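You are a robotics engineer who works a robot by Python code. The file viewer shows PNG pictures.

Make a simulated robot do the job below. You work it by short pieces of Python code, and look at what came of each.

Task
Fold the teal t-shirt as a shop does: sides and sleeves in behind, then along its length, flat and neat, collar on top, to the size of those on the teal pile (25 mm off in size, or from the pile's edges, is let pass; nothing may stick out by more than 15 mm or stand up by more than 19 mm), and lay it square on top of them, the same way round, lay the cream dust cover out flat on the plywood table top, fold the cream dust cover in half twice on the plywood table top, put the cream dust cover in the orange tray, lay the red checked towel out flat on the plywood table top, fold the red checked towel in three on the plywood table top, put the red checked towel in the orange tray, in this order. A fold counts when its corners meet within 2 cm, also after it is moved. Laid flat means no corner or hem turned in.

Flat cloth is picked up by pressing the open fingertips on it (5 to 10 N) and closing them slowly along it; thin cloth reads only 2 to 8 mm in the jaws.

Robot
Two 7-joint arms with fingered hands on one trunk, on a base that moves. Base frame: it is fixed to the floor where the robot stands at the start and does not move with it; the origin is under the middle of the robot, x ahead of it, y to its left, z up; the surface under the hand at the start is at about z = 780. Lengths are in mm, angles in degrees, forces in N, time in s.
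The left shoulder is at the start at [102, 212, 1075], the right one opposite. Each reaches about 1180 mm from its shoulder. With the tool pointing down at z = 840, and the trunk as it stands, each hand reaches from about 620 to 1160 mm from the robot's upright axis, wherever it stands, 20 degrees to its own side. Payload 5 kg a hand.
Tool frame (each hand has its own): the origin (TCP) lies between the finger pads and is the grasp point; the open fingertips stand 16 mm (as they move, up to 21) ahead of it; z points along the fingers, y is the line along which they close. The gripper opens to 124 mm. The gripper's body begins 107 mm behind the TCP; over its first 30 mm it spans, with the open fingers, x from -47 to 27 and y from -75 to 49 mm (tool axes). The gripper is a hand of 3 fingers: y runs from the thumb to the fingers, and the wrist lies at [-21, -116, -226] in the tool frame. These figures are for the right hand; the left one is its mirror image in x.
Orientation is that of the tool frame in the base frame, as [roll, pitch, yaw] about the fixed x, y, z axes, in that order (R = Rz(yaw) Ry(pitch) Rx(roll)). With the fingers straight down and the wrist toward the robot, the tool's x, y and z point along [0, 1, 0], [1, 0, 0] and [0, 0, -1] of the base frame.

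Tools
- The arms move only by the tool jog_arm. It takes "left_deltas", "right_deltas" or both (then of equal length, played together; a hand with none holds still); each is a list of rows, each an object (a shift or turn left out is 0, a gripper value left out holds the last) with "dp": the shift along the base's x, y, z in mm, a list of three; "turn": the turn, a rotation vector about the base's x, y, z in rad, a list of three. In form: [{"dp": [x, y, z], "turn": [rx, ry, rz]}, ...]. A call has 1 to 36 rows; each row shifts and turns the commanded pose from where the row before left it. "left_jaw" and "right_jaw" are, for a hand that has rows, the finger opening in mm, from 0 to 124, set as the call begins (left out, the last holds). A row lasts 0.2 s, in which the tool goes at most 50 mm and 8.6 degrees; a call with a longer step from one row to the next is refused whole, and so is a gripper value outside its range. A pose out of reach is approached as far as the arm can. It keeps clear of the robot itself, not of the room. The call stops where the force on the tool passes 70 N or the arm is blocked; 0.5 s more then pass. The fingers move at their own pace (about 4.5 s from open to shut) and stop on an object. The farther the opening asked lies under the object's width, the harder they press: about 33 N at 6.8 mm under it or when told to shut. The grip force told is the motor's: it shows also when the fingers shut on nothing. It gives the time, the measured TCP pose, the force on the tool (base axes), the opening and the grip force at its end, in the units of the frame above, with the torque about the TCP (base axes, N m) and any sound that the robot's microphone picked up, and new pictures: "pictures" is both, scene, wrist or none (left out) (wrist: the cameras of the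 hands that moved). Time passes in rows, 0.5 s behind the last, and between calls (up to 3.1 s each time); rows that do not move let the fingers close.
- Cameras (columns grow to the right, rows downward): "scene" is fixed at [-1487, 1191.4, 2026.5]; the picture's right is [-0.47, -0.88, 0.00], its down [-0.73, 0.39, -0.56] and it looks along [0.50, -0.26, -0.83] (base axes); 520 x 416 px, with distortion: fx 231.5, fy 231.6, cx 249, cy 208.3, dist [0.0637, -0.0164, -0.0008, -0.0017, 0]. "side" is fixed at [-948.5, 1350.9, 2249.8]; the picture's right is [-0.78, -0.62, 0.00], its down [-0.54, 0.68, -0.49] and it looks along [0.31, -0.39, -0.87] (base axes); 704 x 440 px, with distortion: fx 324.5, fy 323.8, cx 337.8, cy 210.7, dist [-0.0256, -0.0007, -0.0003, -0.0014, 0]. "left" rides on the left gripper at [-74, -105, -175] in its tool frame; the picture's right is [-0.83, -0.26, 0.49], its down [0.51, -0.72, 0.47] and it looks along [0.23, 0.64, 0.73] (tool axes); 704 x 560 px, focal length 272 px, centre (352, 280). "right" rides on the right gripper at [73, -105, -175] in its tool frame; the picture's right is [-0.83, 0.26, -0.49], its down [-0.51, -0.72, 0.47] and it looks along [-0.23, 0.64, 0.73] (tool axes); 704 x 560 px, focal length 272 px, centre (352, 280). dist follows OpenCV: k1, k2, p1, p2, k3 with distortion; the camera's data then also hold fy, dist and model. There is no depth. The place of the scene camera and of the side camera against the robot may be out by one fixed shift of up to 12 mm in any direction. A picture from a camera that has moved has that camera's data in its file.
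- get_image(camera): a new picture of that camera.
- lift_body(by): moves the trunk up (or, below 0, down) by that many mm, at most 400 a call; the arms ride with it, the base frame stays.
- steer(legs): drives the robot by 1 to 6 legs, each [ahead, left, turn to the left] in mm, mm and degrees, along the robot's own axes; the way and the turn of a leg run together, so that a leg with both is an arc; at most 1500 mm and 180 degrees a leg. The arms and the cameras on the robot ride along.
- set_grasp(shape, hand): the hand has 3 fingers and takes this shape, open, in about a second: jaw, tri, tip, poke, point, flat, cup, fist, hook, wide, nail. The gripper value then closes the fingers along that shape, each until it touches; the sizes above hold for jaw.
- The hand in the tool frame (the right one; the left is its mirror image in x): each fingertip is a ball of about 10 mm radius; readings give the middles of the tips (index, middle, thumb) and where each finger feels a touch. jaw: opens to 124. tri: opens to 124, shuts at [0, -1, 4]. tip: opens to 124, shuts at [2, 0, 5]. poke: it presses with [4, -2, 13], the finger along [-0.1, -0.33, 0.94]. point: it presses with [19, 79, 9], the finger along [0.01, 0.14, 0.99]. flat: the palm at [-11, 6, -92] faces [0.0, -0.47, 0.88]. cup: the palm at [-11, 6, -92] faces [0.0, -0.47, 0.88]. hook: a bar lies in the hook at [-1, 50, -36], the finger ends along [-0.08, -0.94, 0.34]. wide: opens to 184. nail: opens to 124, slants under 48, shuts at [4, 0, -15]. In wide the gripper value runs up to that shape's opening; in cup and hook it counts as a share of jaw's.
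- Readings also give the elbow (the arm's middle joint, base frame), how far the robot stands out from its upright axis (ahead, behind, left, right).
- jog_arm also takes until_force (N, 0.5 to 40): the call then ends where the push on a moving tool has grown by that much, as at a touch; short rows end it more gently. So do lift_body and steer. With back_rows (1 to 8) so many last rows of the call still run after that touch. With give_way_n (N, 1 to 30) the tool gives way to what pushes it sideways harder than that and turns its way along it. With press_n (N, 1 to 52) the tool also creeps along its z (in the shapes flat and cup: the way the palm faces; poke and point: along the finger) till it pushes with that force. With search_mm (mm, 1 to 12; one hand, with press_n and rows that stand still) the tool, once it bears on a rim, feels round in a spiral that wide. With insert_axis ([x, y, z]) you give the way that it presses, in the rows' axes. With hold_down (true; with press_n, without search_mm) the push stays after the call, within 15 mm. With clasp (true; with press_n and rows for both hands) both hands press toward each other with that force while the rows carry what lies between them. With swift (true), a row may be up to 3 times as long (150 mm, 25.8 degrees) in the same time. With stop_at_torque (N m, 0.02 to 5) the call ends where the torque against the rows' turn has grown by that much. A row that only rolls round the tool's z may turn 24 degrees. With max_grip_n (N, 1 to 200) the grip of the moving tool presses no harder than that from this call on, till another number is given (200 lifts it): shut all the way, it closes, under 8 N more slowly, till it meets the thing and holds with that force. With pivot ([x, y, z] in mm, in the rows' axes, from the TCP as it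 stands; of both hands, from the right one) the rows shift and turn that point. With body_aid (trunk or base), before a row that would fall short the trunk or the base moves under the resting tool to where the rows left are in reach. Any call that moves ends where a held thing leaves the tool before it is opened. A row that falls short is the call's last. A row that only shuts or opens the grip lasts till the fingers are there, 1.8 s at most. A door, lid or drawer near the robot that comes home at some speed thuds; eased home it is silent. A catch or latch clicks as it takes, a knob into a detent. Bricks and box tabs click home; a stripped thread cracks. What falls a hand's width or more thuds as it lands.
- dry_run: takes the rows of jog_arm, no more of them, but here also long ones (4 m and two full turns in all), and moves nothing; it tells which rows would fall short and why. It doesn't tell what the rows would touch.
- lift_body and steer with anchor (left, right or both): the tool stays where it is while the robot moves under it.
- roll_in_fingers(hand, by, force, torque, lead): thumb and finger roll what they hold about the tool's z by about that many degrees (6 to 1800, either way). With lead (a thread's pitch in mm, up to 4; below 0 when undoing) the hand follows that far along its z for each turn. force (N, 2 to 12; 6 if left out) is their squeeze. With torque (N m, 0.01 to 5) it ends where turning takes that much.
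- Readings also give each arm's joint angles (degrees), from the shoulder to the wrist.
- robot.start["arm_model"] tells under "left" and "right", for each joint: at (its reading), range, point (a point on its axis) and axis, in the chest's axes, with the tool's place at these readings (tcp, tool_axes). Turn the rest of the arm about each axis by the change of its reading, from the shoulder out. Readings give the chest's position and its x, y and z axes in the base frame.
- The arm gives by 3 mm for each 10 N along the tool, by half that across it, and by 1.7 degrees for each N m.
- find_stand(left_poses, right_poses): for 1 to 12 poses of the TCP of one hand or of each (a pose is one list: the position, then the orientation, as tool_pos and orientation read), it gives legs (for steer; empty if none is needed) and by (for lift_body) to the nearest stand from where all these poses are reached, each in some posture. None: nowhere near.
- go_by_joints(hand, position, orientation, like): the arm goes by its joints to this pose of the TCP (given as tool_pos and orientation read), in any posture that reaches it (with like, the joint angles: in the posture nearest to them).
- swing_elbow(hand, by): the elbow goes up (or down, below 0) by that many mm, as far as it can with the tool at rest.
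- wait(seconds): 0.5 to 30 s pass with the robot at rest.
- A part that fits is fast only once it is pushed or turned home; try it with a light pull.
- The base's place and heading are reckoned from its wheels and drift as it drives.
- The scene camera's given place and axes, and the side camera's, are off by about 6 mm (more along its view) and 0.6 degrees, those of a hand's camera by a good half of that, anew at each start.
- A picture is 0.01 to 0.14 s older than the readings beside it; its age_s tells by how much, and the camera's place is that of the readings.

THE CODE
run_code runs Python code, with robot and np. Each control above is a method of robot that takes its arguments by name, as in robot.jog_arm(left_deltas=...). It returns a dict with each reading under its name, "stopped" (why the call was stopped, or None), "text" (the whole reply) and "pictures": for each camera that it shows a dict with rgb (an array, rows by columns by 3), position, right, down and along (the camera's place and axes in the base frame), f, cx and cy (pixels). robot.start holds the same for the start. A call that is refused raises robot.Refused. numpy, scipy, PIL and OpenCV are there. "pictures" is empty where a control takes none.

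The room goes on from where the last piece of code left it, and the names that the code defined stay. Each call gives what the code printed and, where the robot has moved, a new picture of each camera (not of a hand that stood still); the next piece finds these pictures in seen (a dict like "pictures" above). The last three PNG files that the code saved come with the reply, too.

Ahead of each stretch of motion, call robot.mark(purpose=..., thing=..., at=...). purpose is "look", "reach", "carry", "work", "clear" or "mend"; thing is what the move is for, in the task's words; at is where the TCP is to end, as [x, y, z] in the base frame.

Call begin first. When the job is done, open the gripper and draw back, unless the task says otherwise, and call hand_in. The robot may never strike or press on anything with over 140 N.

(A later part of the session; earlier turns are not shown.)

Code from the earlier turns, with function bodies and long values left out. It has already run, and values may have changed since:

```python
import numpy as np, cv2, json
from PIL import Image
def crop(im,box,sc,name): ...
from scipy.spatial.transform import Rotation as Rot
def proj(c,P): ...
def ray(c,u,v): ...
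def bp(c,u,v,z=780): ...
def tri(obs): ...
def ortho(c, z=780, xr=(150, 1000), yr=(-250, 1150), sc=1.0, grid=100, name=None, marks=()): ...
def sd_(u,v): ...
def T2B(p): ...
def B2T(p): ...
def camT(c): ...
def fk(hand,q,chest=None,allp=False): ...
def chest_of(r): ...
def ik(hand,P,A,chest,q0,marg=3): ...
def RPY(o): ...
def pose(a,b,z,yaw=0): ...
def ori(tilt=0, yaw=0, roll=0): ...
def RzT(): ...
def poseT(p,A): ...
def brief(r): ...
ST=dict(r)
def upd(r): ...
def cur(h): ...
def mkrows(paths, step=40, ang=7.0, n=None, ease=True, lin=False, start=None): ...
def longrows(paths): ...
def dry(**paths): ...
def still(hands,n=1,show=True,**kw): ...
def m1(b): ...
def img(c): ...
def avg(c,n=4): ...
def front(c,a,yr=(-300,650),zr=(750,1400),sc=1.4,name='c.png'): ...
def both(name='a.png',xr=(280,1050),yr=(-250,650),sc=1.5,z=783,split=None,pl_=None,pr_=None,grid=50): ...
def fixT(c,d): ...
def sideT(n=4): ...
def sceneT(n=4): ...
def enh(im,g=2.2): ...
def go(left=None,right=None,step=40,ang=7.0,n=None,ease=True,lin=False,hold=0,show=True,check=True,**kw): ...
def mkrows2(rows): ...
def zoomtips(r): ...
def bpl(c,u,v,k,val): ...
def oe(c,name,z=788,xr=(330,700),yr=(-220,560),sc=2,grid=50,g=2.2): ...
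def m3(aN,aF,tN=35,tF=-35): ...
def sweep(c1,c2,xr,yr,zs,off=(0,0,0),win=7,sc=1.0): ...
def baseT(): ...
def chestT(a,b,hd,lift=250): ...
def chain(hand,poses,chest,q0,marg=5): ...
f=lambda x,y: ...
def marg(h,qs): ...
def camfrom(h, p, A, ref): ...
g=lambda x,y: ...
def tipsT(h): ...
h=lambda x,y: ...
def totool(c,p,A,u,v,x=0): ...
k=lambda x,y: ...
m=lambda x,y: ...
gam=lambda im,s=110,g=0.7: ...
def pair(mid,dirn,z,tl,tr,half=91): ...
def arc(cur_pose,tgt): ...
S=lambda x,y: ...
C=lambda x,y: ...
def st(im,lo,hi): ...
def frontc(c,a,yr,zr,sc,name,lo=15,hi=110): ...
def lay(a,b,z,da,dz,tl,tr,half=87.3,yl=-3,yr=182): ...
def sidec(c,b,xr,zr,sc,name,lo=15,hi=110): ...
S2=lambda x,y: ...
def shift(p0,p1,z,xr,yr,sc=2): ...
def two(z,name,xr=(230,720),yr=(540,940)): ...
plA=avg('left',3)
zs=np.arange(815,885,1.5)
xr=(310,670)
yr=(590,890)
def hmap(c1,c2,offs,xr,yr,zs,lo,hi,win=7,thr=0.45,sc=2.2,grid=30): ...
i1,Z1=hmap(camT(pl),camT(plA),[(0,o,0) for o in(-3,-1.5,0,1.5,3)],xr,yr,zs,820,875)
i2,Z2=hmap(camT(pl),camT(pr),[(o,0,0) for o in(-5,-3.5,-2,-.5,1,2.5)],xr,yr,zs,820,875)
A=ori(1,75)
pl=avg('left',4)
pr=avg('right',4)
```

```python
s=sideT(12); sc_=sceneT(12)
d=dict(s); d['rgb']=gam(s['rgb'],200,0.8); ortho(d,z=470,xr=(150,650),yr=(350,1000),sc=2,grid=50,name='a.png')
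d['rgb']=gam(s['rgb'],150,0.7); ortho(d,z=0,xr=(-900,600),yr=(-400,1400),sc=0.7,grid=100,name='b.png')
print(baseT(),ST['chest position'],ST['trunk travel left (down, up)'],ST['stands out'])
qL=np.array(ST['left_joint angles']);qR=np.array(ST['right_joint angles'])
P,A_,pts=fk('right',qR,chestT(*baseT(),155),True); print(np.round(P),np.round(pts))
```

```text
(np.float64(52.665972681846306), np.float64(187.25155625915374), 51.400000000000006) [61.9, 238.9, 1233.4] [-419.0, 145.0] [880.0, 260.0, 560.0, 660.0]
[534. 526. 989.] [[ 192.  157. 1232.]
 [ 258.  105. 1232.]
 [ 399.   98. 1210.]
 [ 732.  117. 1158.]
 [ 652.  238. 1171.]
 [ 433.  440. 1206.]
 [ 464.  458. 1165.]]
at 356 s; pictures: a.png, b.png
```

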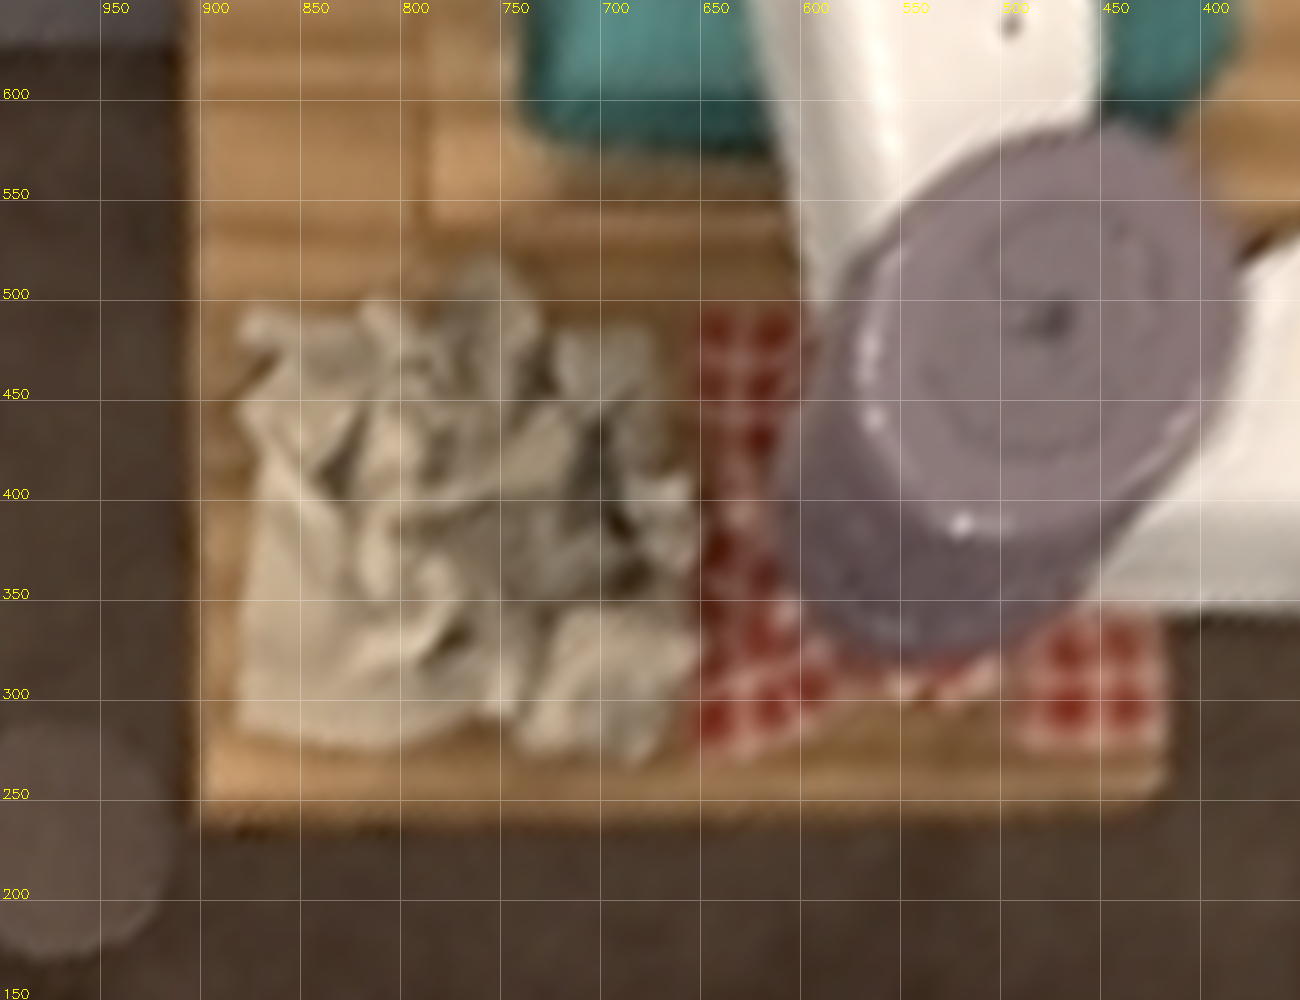

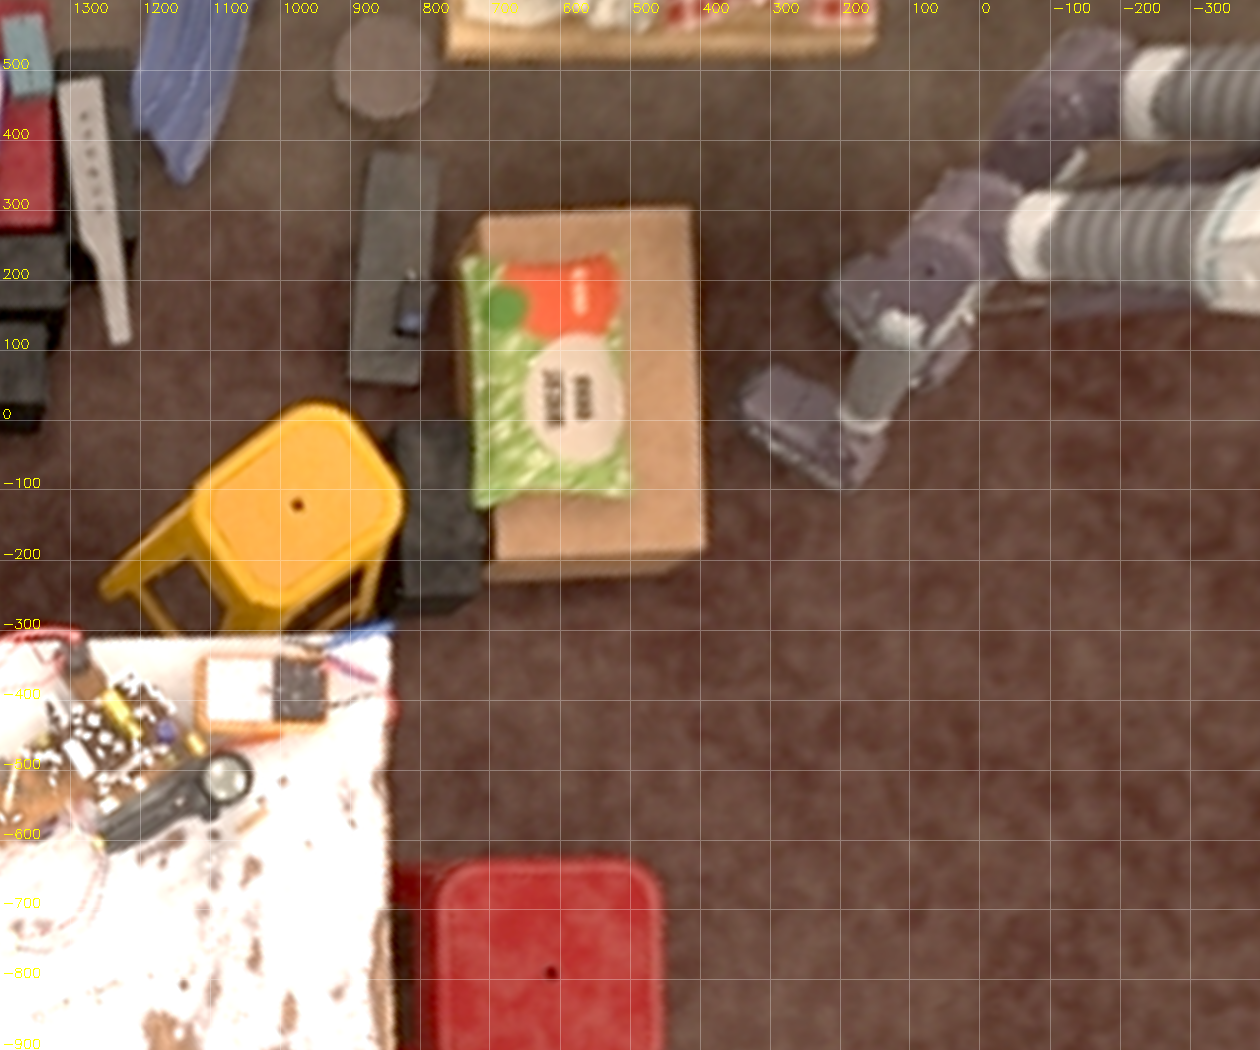

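```python
print(ST['chest axes'])
cx=np.array(ST['chest axes'][0]); print('pitch',np.degrees(np.arcsin(-cx[2])))
bx,by,bh=ST['robot x, y, heading']; print('ahead',(np.array(ST['chest position'][:2])-[bx,by])@[np.cos(np.radians(bh)),np.sin(np.radians(bh))])
PT=np.degrees(np.arcsin(-cx[2]))
def chestT(a,b,hd,lift=250):
    pitch=np.radians(np.interp(lift,[-263,0,148,250,300],[57,36.7,PT,17.3,13.5])); x=np.interp(lift,[-263,0,148,250,300],[130,84,48,22,5])
    Rz=Rot.from_euler('z',hd,degrees=True).as_matrix()
    return np.array([a,b,1085+lift])+Rz@[x,0,0], Rz@Rot.from_euler('y',pitch).as_matrix()
print(np.round(fk('right',qR,chestT(*baseT(),148))[0]),np.round(fk('left',qL,chestT(*baseT(),148))[0]))
def clearance(h,q,ch):
    P,A_,pts=fk(h,q,ch,True); pts=[pts[1],pts[3],pts[5],pts[6],P]
    m=1e9
    for p0,p1 in zip(pts[:-2],pts[1:-1]):
        for t in np.linspace(0,1,15):
            p=p0+(p1-p0)*t; d=np.array([max(305-p[0],0),max(p[1]-905,-210-p[1],0),max(761-p[2],p[2]-(860 if p[1]>590 else 780),0)]); m=min(m,np.linalg.norm(d))
    return round(m),np.round(pts[1])
for st_ in[(-230,200,32),(-200,200,42),(-150,200,45)]:
  for lift in(148,50,-50):
    ch=chestT(*st_,lift)
    for h,W,q0 in(('left',[((300,760,930),ori(0,10)),((150,820,760),ori(0,10)),((305,855,470),ori(0,10))],qL),('right',[((300,400,930),ori(0,20)),((130,560,760),ori(0,20)),((300,700,470),ori(0,20))],qR)):
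        e,qs=chain(h,W,ch,q0); print(st_,lift,h,round(e),qs[-1],*clearance(h,qs[-1],ch))
```

```text
[[0.4718, 0.7428, -0.475], [-0.8441, 0.5362, 0.0002], [0.2549, 0.4009, 0.88]]
pitch 28.359350028157476
ahead 55.81131187806101
[525. 515. 950.] [463. 875. 960.]
(-230, 200, 32) 148 left 0 [ 72.  36. -77.  59.  59. -22.   9.] 138 [-177.  781.  934.]
(-230, 200, 32) 148 right 0 [  79.    3. -100.   61.   16.  -63.  101.] 89 [244. 258. 915.]
(-230, 200, 32) 50 left 0 [ 79.  46. -73.  79.  49. -32.  20.] 128 [-216.  836.  879.]
(-230, 200, 32) 50 right 20 [  99.    7. -112.   79.   28.  -71.  111.] 42 [334. 273. 910.]
(-230, 200, 32) -50 left 0 [ 87.  53. -70.  93.  49. -41.  24.] 141 [-242.  869.  814.]
(-230, 200, 32) -50 right 16 [ 117.    8. -115.   93.   37.  -77.  116.] 23 [383. 293. 895.]
(-200, 200, 42) 148 left 0 [ 73.  27. -75.  56.  61. -25.  -2.] 132 [-182.  752.  916.]
(-200, 200, 42) 148 right 46 [  84.   12. -109.   71.   22.  -67.  114.] 60 [321. 295. 946.]
(-200, 200, 42) 50 left 0 [ 80.  36. -73.  76.  51. -36.  12.] 131 [-222.  806.  849.]
(-200, 200, 42) 50 right 65 [ 104.   14. -119.   88.   32.  -73.  123.] 37 [390. 331. 947.]
(-200, 200, 42) -50 left 0 [ 88.  42. -69.  90.  49. -45.  17.] 137 [-246.  841.  776.]
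(-200, 200, 42) -50 right 57 [ 119.   17. -118.  101.   37.  -80.  124.] 13 [433. 337. 912.]
(-150, 200, 45) 148 left 0 [ 72.  30. -77.  62.  59. -25.  -0.] 137 [-186.  759.  917.]
(-150, 200, 45) 148 right 77 [  89.   10. -119.   75.   27.  -69.  125.] 50 [371. 348. 975.]
(-150, 200, 45) 50 left 0 [ 78.  38. -73.  81.  50. -36.  12.] 135 [-225.  803.  845.]
(-150, 200, 45) 50 right 95 [ 108.   12. -126.   92.   35.  -75.  133.] 28 [431. 381. 974.]
(-150, 200, 45) -50 left 0 [ 87.  44. -69.  94.  49. -45.  17.] 135 [-247.  839.  778.]
(-150, 200, 45) -50 right 85 [ 123.   15. -123.  104.   40.  -82.  133.] 10 [471. 387. 941.]
at 356 s; pictures: none, as the robot has not moved
```

```python
print(robot.start['right_joint angles'],robot.start['left_joint angles'])
for st_ in[(-230,200,32),(-300,220,28),(-330,280,20)]:
  for lift in(148,50):
    ch=chestT(*st_,lift)
    for yaw in(35,55):
        W=[((300,380,930),ori(0,30)),((130,500,780),ori(0,yaw)),((300,700,470),ori(0,yaw))]
        e,qs=chain('right',W,ch,qR); print(st_,lift,'R',yaw,round(e),qs[-1],*clearance('right',qs[-1],ch))
    for yaw in(0,-30):
        e,qs=chain('left',[((300,760,930),ori(0,10)),((150,820,760),ori(0,yaw)),((305,855,470),ori(0,yaw))],ch,qL); print(st_,lift,'L',yaw,round(e),qs[-1],*clearance('left',qs[-1],ch))
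```

```text
[146.1, 27.6, -83.9, 124.6, 76.3, -96.8, 95.7] [1.4, 69.1, 79.4, 111.8, 86.4, -98.1, 1.8]
(-230, 200, 32) 148 R 35 13 [ 78.   7. -97.  64.  14. -55.  87.] 69 [257. 228. 910.]
(-230, 200, 32) 148 R 55 13 [ 79.  10. -98.  65.  19. -41.  68.] 46 [274. 208. 917.]
(-230, 200, 32) 148 L 0 0 [ 70.  35. -70.  56.  78. -25. -23.] 134 [-178.  773.  924.]
(-230, 200, 32) 148 L -30 0 [ 71.  27. -56.  38.  98. -48. -80.] 118 [-122.  742.  914.]
(-230, 200, 32) 50 R 35 34 [  92.   12. -101.   82.   20.  -65.   91.] 28 [331. 224. 867.]
(-230, 200, 32) 50 R 55 34 [ 88.  16. -94.  83.  21. -53.  67.] 10 [330. 186. 847.]
(-230, 200, 32) 50 L 0 0 [ 79.  46. -73.  76.  65. -30.  -2.] 138 [-216.  836.  879.]
(-230, 200, 32) 50 L -30 0 [ 77.  40. -61.  64.  94. -48. -60.] 114 [-183.  814.  854.]
(-300, 220, 28) 148 R 35 0 [ 79.   5. -96.  56.  17. -47.  79.] 91 [186. 232. 916.]
(-300, 220, 28) 148 R 55 0 [ 80.   7. -97.  56.  27. -34.  57.] 69 [197. 219. 923.]
(-300, 220, 28) 148 L 0 0 [ 71.  31. -67.  49.  77. -26. -23.] 135 [-179.  771.  919.]
(-300, 220, 28) 148 L -30 0 [ 74.  21. -52.  26.  98. -49. -83.] 120 [-108.  726.  920.]
(-300, 220, 28) 50 R 35 0 [ 89.  12. -94.  76.  20. -60.  80.] 67 [251. 200. 850.]
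(-300, 220, 28) 50 R 55 0 [ 89.  15. -92.  76.  26. -47.  57.] 46 [260. 177. 853.]
(-300, 220, 28) 50 L 0 0 [ 80.  43. -72.  71.  64. -31.   0.] 139 [-218.  844.  873.]
(-300, 220, 28) 50 L -30 0 [ 78.  37. -59.  58.  92. -48. -59.] 119 [-187.  818.  849.]
(-330, 280, 20) 148 R 35 0 [ 78.   3. -95.  57.  17. -44.  73.] 105 [142. 238. 911.]
(-330, 280, 20) 148 R 55 0 [ 80.   5. -97.  56.  31. -31.  47.] 75 [157. 225. 922.]
(-330, 280, 20) 148 L 0 0 [ 72.  39. -78.  59.  64. -20.   5.] 136 [-174.  854.  944.]
(-330, 280, 20) 148 L -30 0 [ 68.  32. -57.  44.  98. -41. -68.] 118 [-152.  813.  911.]
(-330, 280, 20) 50 R 35 0 [ 88.  10. -93.  76.  20. -57.  73.] 90 [204. 198. 843.]
(-330, 280, 20) 50 R 55 0 [ 88.  13. -92.  75.  29. -44.  49.] 66 [211. 174. 845.]
(-330, 280, 20) 50 L 0 0 [ 79.  50. -74.  78.  53. -30.  19.] 130 [-208.  916.  895.]
(-330, 280, 20) 50 L -30 0 [ 76.  45. -64.  68.  92. -40. -48.] 113 [-189.  893.  867.]
at 356 s; pictures: none, as the robot has not moved
```

```python
robot.mark(purpose='reach',thing='cream dust cover',at=[float(x) for x in T2B([300,855,475])])
leg=arc(baseT(),(-340,220,22)); print(leg)
r=upd(robot.steer(legs=[leg])); brief(r); print(baseT())
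L=[((230,740,950),ori(-5,-10)),((160,850,850),ori(0,-5)),((160,880,760),ori(0,0))]
R=[((190,380,930),ori(0,10)),((150,500,840),ori(0,18)),((170,560,740),ori(3,22))]
r=go(left=L,right=R,step=40,ang=7,left_jaw=36,right_jaw=36)
r=upd(robot.lift_body(by=-70)); brief(r)
pl=avg('left',4); pr=avg('right',4)
oe2=lambda p,name,z,xr,yr,sc=2.5,s=200,g=0.8,grid=50:ortho({**camT(p),'rgb':gam(p['rgb'],s,g)},z=z,xr=xr,yr=yr,sc=sc,grid=grid,name=name)
oe2(pl,'a.png',460,(220,580),(560,940),3); oe2(pr,'b.png',460,(220,580),(560,940),3)
```

```text
[-298.52299263618664, 263.8086445772717, -29.400000000000006]
stopped: stopped in leg 1: the robot was blocked (base on something outside, left, 0.06 m up); the commanded pose is now the measured one | t 364.9
left T [413.6 683.7 960.5] ori [-164.9, 0.0, 80.5] F [0.3, 0.6, 0.5] open 48.0 grip 0.0 q [102.9, 36.1, -68.8, 88.7, 75.9, -79.6, 2.9] elb [ -53.  825. 1128.]
right T [341.2 325.2 950.2] ori [179.8, -0.2, 103.4] F [0.0, 0.0, -0.1] open 21.6 grip 0.0 q [99.7, 53.4, -78.0, 140.6, 43.9, -106.2, 101.2] elb [ 389. -123. 1131.]
(np.float64(-224.93415741647857), np.float64(183.39049819262405), 30.499999999999996)
Traceback (most recent call last):
  File "code104", line 6, in <module>
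    r=go(left=L,right=R,step=40,ang=7,left_jaw=36,right_jaw=36)
  File "code18", line 10, in go
    raise RuntimeError('DRY: '+t)
RuntimeError: DRY: right hand would fall short: row 2, 3, 4, 5 (row 2: joint 4 at its end (1 is at the shoulder); short by 6.0 mm and 0.0 degrees; another posture of the arm reaches the last pose; with body_aid the robot looks for a place from which the rows are in reach)
left fingertips at the last pose, as now bent (base frame): [[99.0, 888.0, 754.0], [95.0, 912.0, 754.0], [28.0, 889.0, 756.0]]
right fingertips at the last pose, as now bent (base frame): [[122.0, 593.0, 735.0], [133.0, 572.0, 735.0], [89.0, 565.0, 734.0]]
at 365 s; pictures: scene, right, left, side
```

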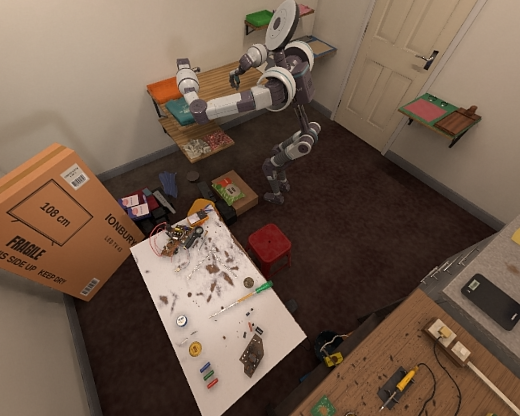

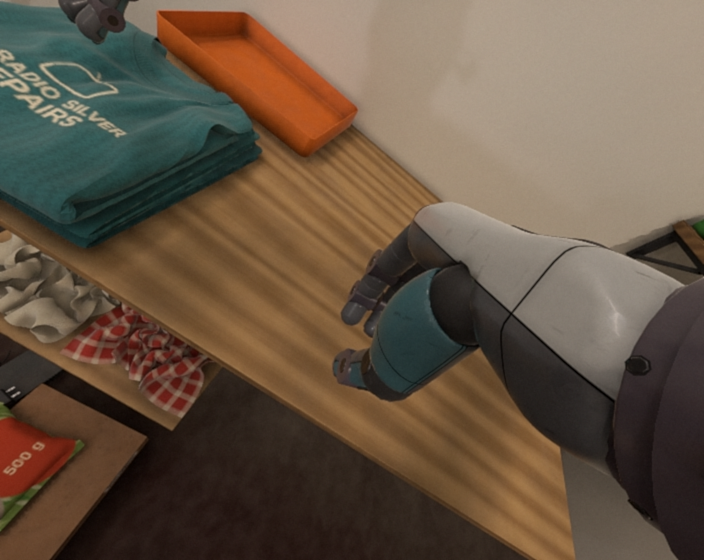

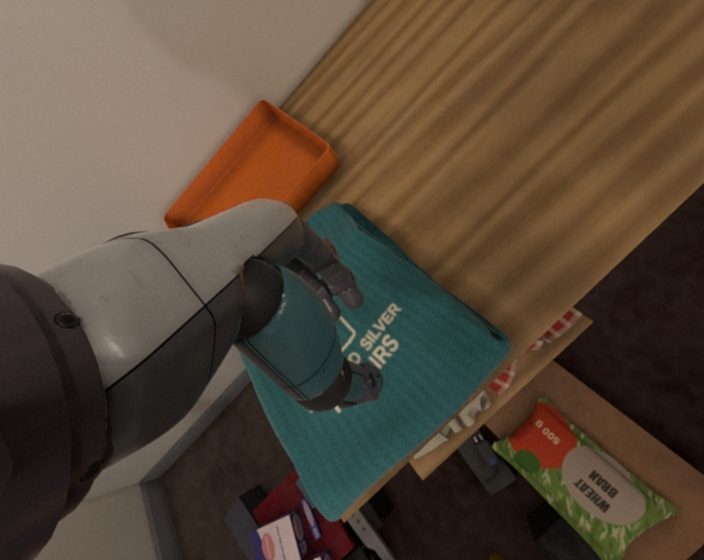

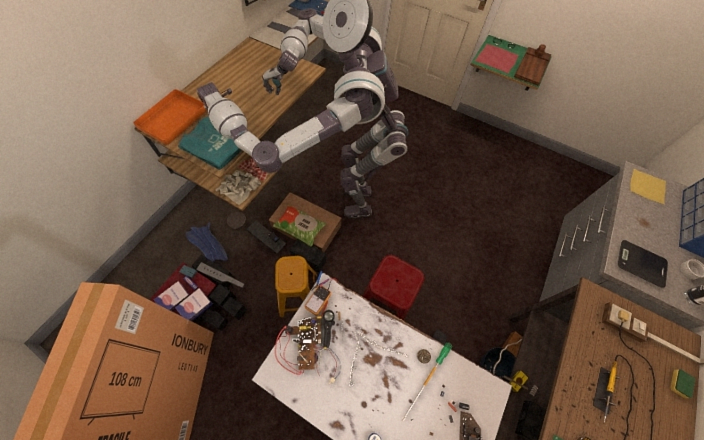

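```python
s0=s; s=sideT(8)
ims=[]
for c in(s0,s):
    d=dict(c); d['rgb']=gam(c['rgb'],150,0.7); ims.append(ortho(d,z=130,xr=(-500,400),yr=(0,900),sc=0.8,grid=100))
Image.fromarray(np.hstack(ims)).save('a.png')
qL=np.array(ST['left_joint angles']);qR=np.array(ST['right_joint angles'])
for st_ in[(-345,180,22),(-345,180,30),(-400,220,22)]:
  for lift in(100,50):
    ch=chestT(*st_,lift)
    e,qs=chain('right',[((250,380,930),ori(0,20)),((170,540,740),ori(0,30)),((300,700,470),ori(0,35))],ch,qR); print(st_,lift,'R',round(e),qs[-1],*clearance('right',qs[-1],ch))
    e,qs=chain('left',[((300,760,930),ori(0,0)),((150,860,760),ori(0,0)),((305,855,470),ori(0,0))],ch,qL); print(st_,lift,'L',round(e),qs[-1],*clearance('left',qs[-1],ch))
pr=avg('right',4); oe2=lambda p,name,z,xr,yr,sc=2.5,s=200,g=0.8,grid=50:ortho({**camT(p),'rgb':gam(p['rgb'],s,g)},z=z,xr=xr,yr=yr,sc=sc,grid=grid,name=name)
oe2(pr,'b.png',460,(200,500),(380,940),2.2)
```

```text
(-345, 180, 22) 100 R 0 [ 86.  -6. -96.  46.  26. -45.  70.] 102 [130. 236. 900.]
(-345, 180, 22) 100 L 0 [ 76.  38. -67.  50.  82. -28. -23.] 136 [-184.  763.  903.]
(-345, 180, 22) 50 R 0 [ 91.  -1. -96.  58.  26. -52.  72.] 103 [170. 207. 861.]
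(-345, 180, 22) 50 L 0 [ 81.  45. -70.  62.  76. -30. -11.] 133 [-206.  804.  886.]
(-345, 180, 30) 100 R 0 [ 86.   5. -94.  55.  23. -48.  76.] 97 [169. 225. 897.]
(-345, 180, 30) 100 L 0 [ 79.  26. -64.  42.  80. -32. -30.] 132 [-180.  728.  889.]
(-345, 180, 30) 50 R 0 [ 91.   9. -93.  66.  24. -55.  76.] 93 [204. 207. 863.]
(-345, 180, 30) 50 L 0 [ 83.  33. -67.  55.  74. -34. -17.] 133 [-208.  772.  860.]
(-400, 220, 22) 100 R 0 [ 86.  -1. -93.  46.  27. -42.  64.] 102 [ 96. 240. 899.]
(-400, 220, 22) 100 L 0 [ 78.  31. -65.  45.  77. -29. -21.] 132 [-191.  768.  894.]
(-400, 220, 22) 50 R 0 [ 91.   3. -92.  58.  27. -49.  66.] 108 [130. 218. 862.]
(-400, 220, 22) 50 L 0 [ 83.  38. -69.  57.  71. -32.  -8.] 130 [-211.  814.  873.]
at 365 s; pictures: a.png, b.png
```

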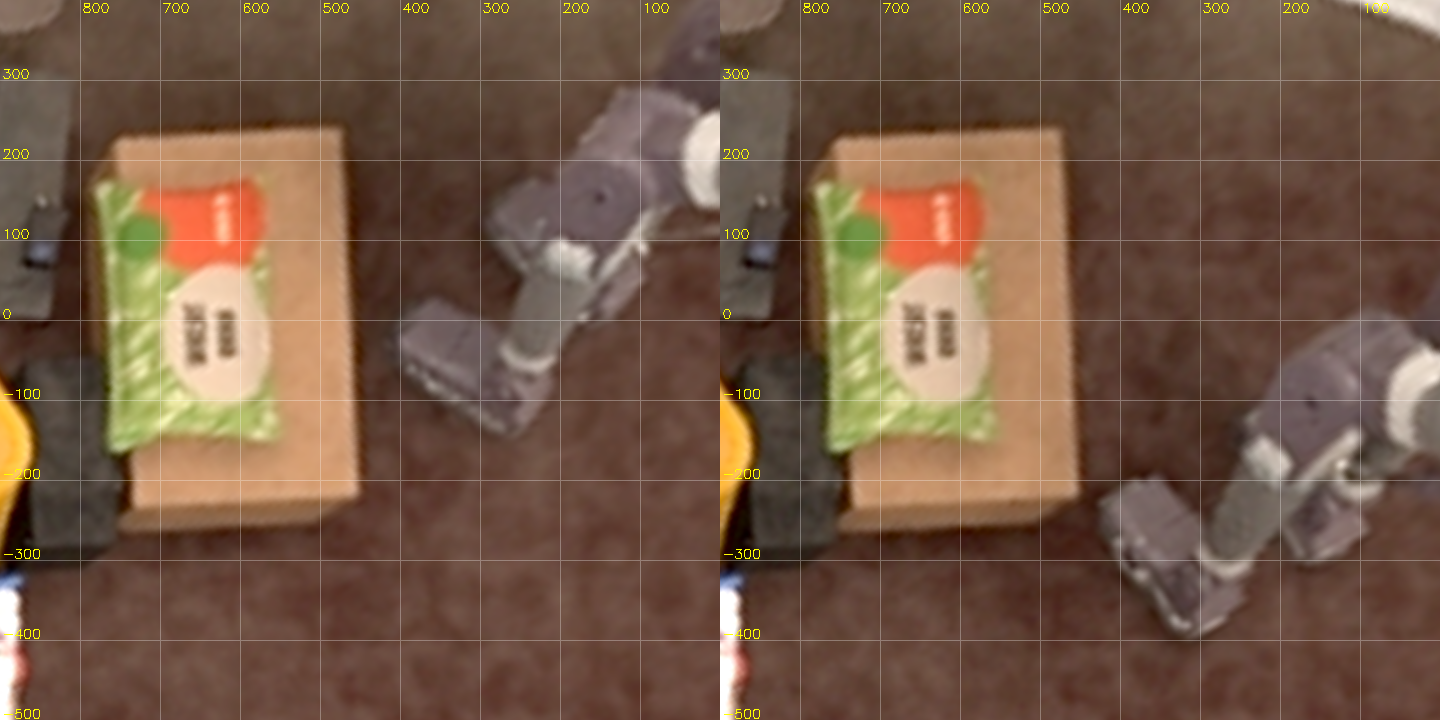

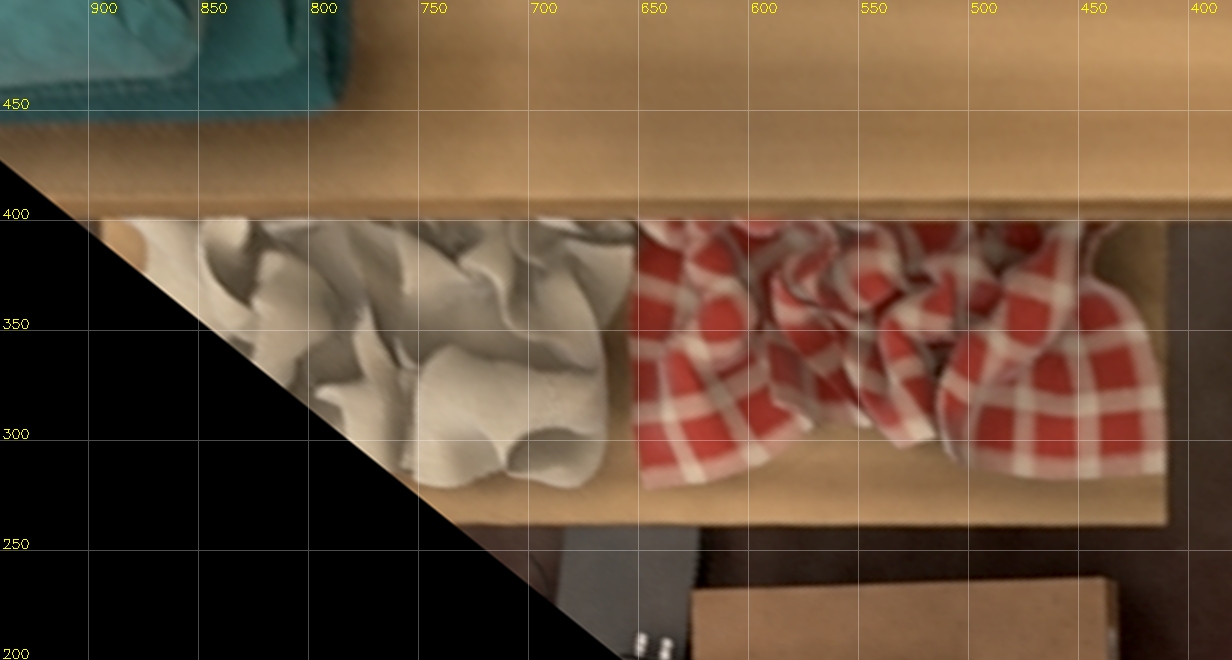

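```python
leg=arc(baseT(),(-350,165,26)); print(leg)
r=upd(robot.steer(legs=[leg])); brief(r); print(baseT())
if not r['stopped']:
    L=[((200,760,930),ori(-5,-12)),((160,850,850),ori(0,-5)),((160,880,760),ori(0,0))]
    R=[((205,380,910),ori(0,12)),((180,500,830),ori(0,20)),((190,570,730),ori(3,25))]
    r=go(left=L,right=R,step=40,ang=7,left_jaw=36,right_jaw=36)
    r=upd(robot.lift_body(by=-80)); brief(r)
    pl=avg('left',4); pr=avg('right',4)
    oe2(pl,'a.png',460,(220,580),(560,940),3); oe2(pr,'b.png',460,(220,580),(560,940),3)
```

```text
[-118.90448546878882, 43.007156346770095, -4.4999999999999964]
stopped: None | t 366.9
left T [331.5 607.6 959. ] ori [-164.8, 0.0, 75.5] F [0.7, 0.7, 0.2] open 48.0 grip 0.1 q [102.9, 36.1, -68.8, 88.7, 75.9, -79.6, 2.9] elb [-123.  788. 1128.]
right T [228.7 256.9 949. ] ori [179.9, -0.2, 98.5] F [0.1, 0.1, 0.0] open 21.6 grip 0.2 q [99.7, 53.4, -78.1, 140.6, 43.9, -106.2, 101.2] elb [ 236. -193. 1131.]
(np.float64(-350.5015198390338), np.float64(161.4369678559636), 25.4)
stopped: None | t 370.1
left T [159.2 880.4 760.1] ori [179.8, 0.0, 96.4] F [0.1, 0.5, 0.3] open 37.5 grip 0.1 q [77.5, 65.4, -64.3, 90.4, 75.9, -40.9, -3.5] elb [-386.  849. 1086.]
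right T [189.5 569.4 730.8] ori [176.8, 0.1, 121.3] F [0.0, 0.2, 0.0] open 33.6 grip 0.0 q [91.9, 17.6, -95.1, 104.0, 21.7, -85.0, 93.3] elb [ 234.   85. 1012.]
stopped: None | t 371.6
left T [159.2 879.5 681.6] ori [-179.9, 0.0, 96.4] F [0.1, 0.6, 0.3] open 37.5 grip 0.2 q [62.2, 59.0, -35.1, 92.2, 67.7, -52.5, -7.6] elb [-391.  822.  930.]
right T [189.1 569.5 651.6] ori [177.1, -0.3, 121.5] F [0.0, -0.2, -0.1] open 33.6 grip 0.0 q [59.7, 8.1, -54.5, 105.4, -6.0, -91.0, 54.8] elb [ 49.  77. 729.]
at 372 s; pictures: scene, right, left, side, a.png, b.png
```

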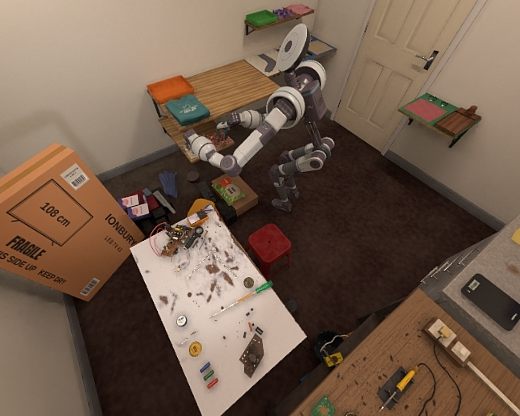

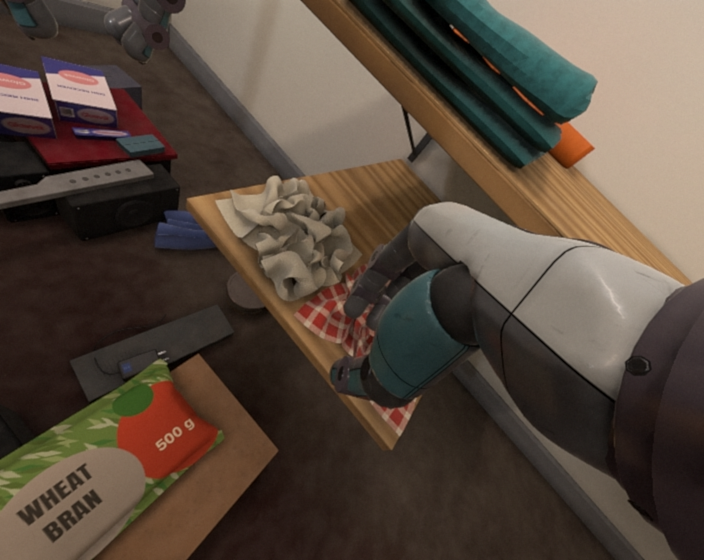

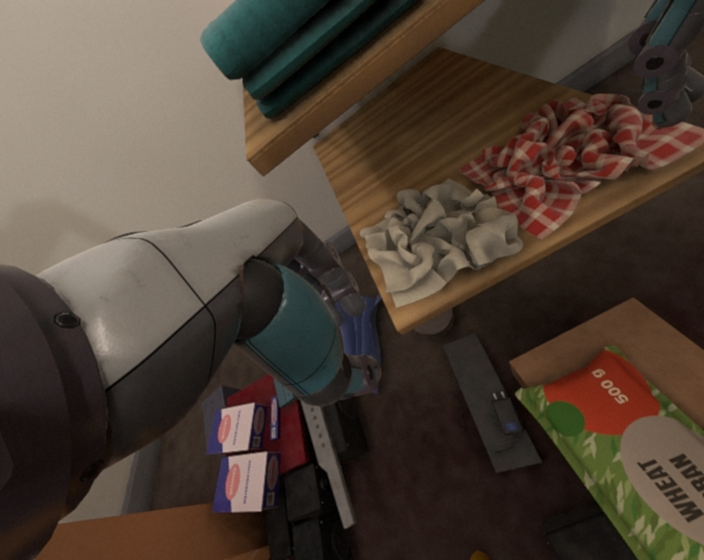

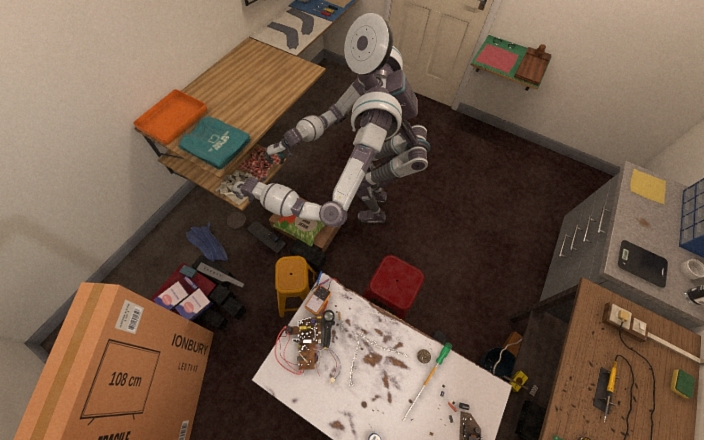

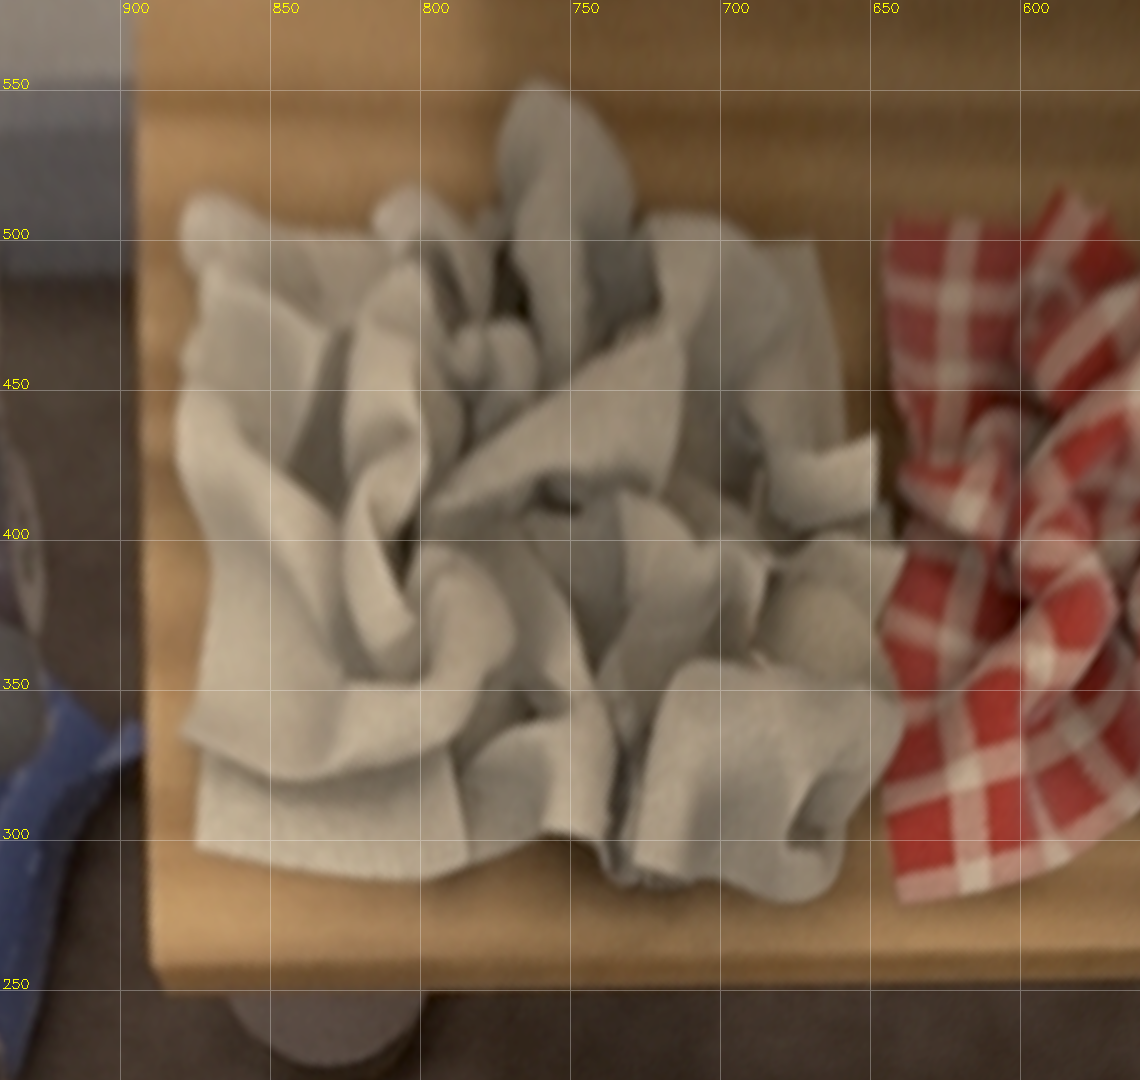

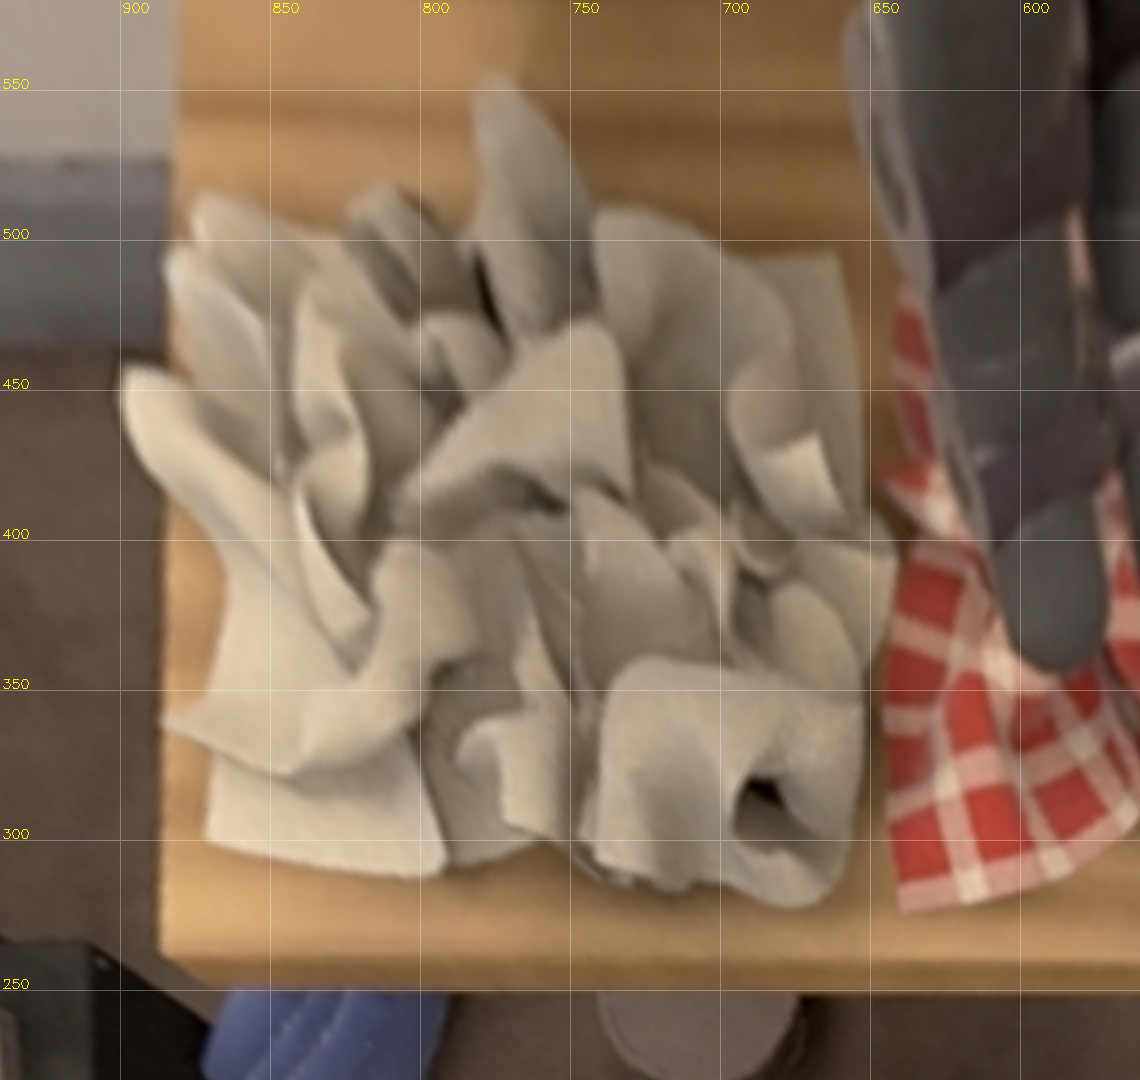

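```python
i1=frontc(camT(pr),318,(560,920),(740,900),3.2,None,5,130); i2=frontc(camT(pl),318,(560,920),(740,900),3.2,None,5,130)
Image.fromarray(np.vstack([i1,i2])).save('a.png')
crop(gam(pr['rgb'],190,0.8),(200,160,380,320),6,'b.png'); crop(gam(pl['rgb'],190,0.8),(350,165,540,320),6,'c.png')
print(camT(pr)['position'],camT(pl)['position'])
```

```text
[ 54.49510749 586.56229274 821.        ] [ 54.60665331 805.37145058 856.7       ]
at 372 s; pictures: a.png, b.png, c.png
```

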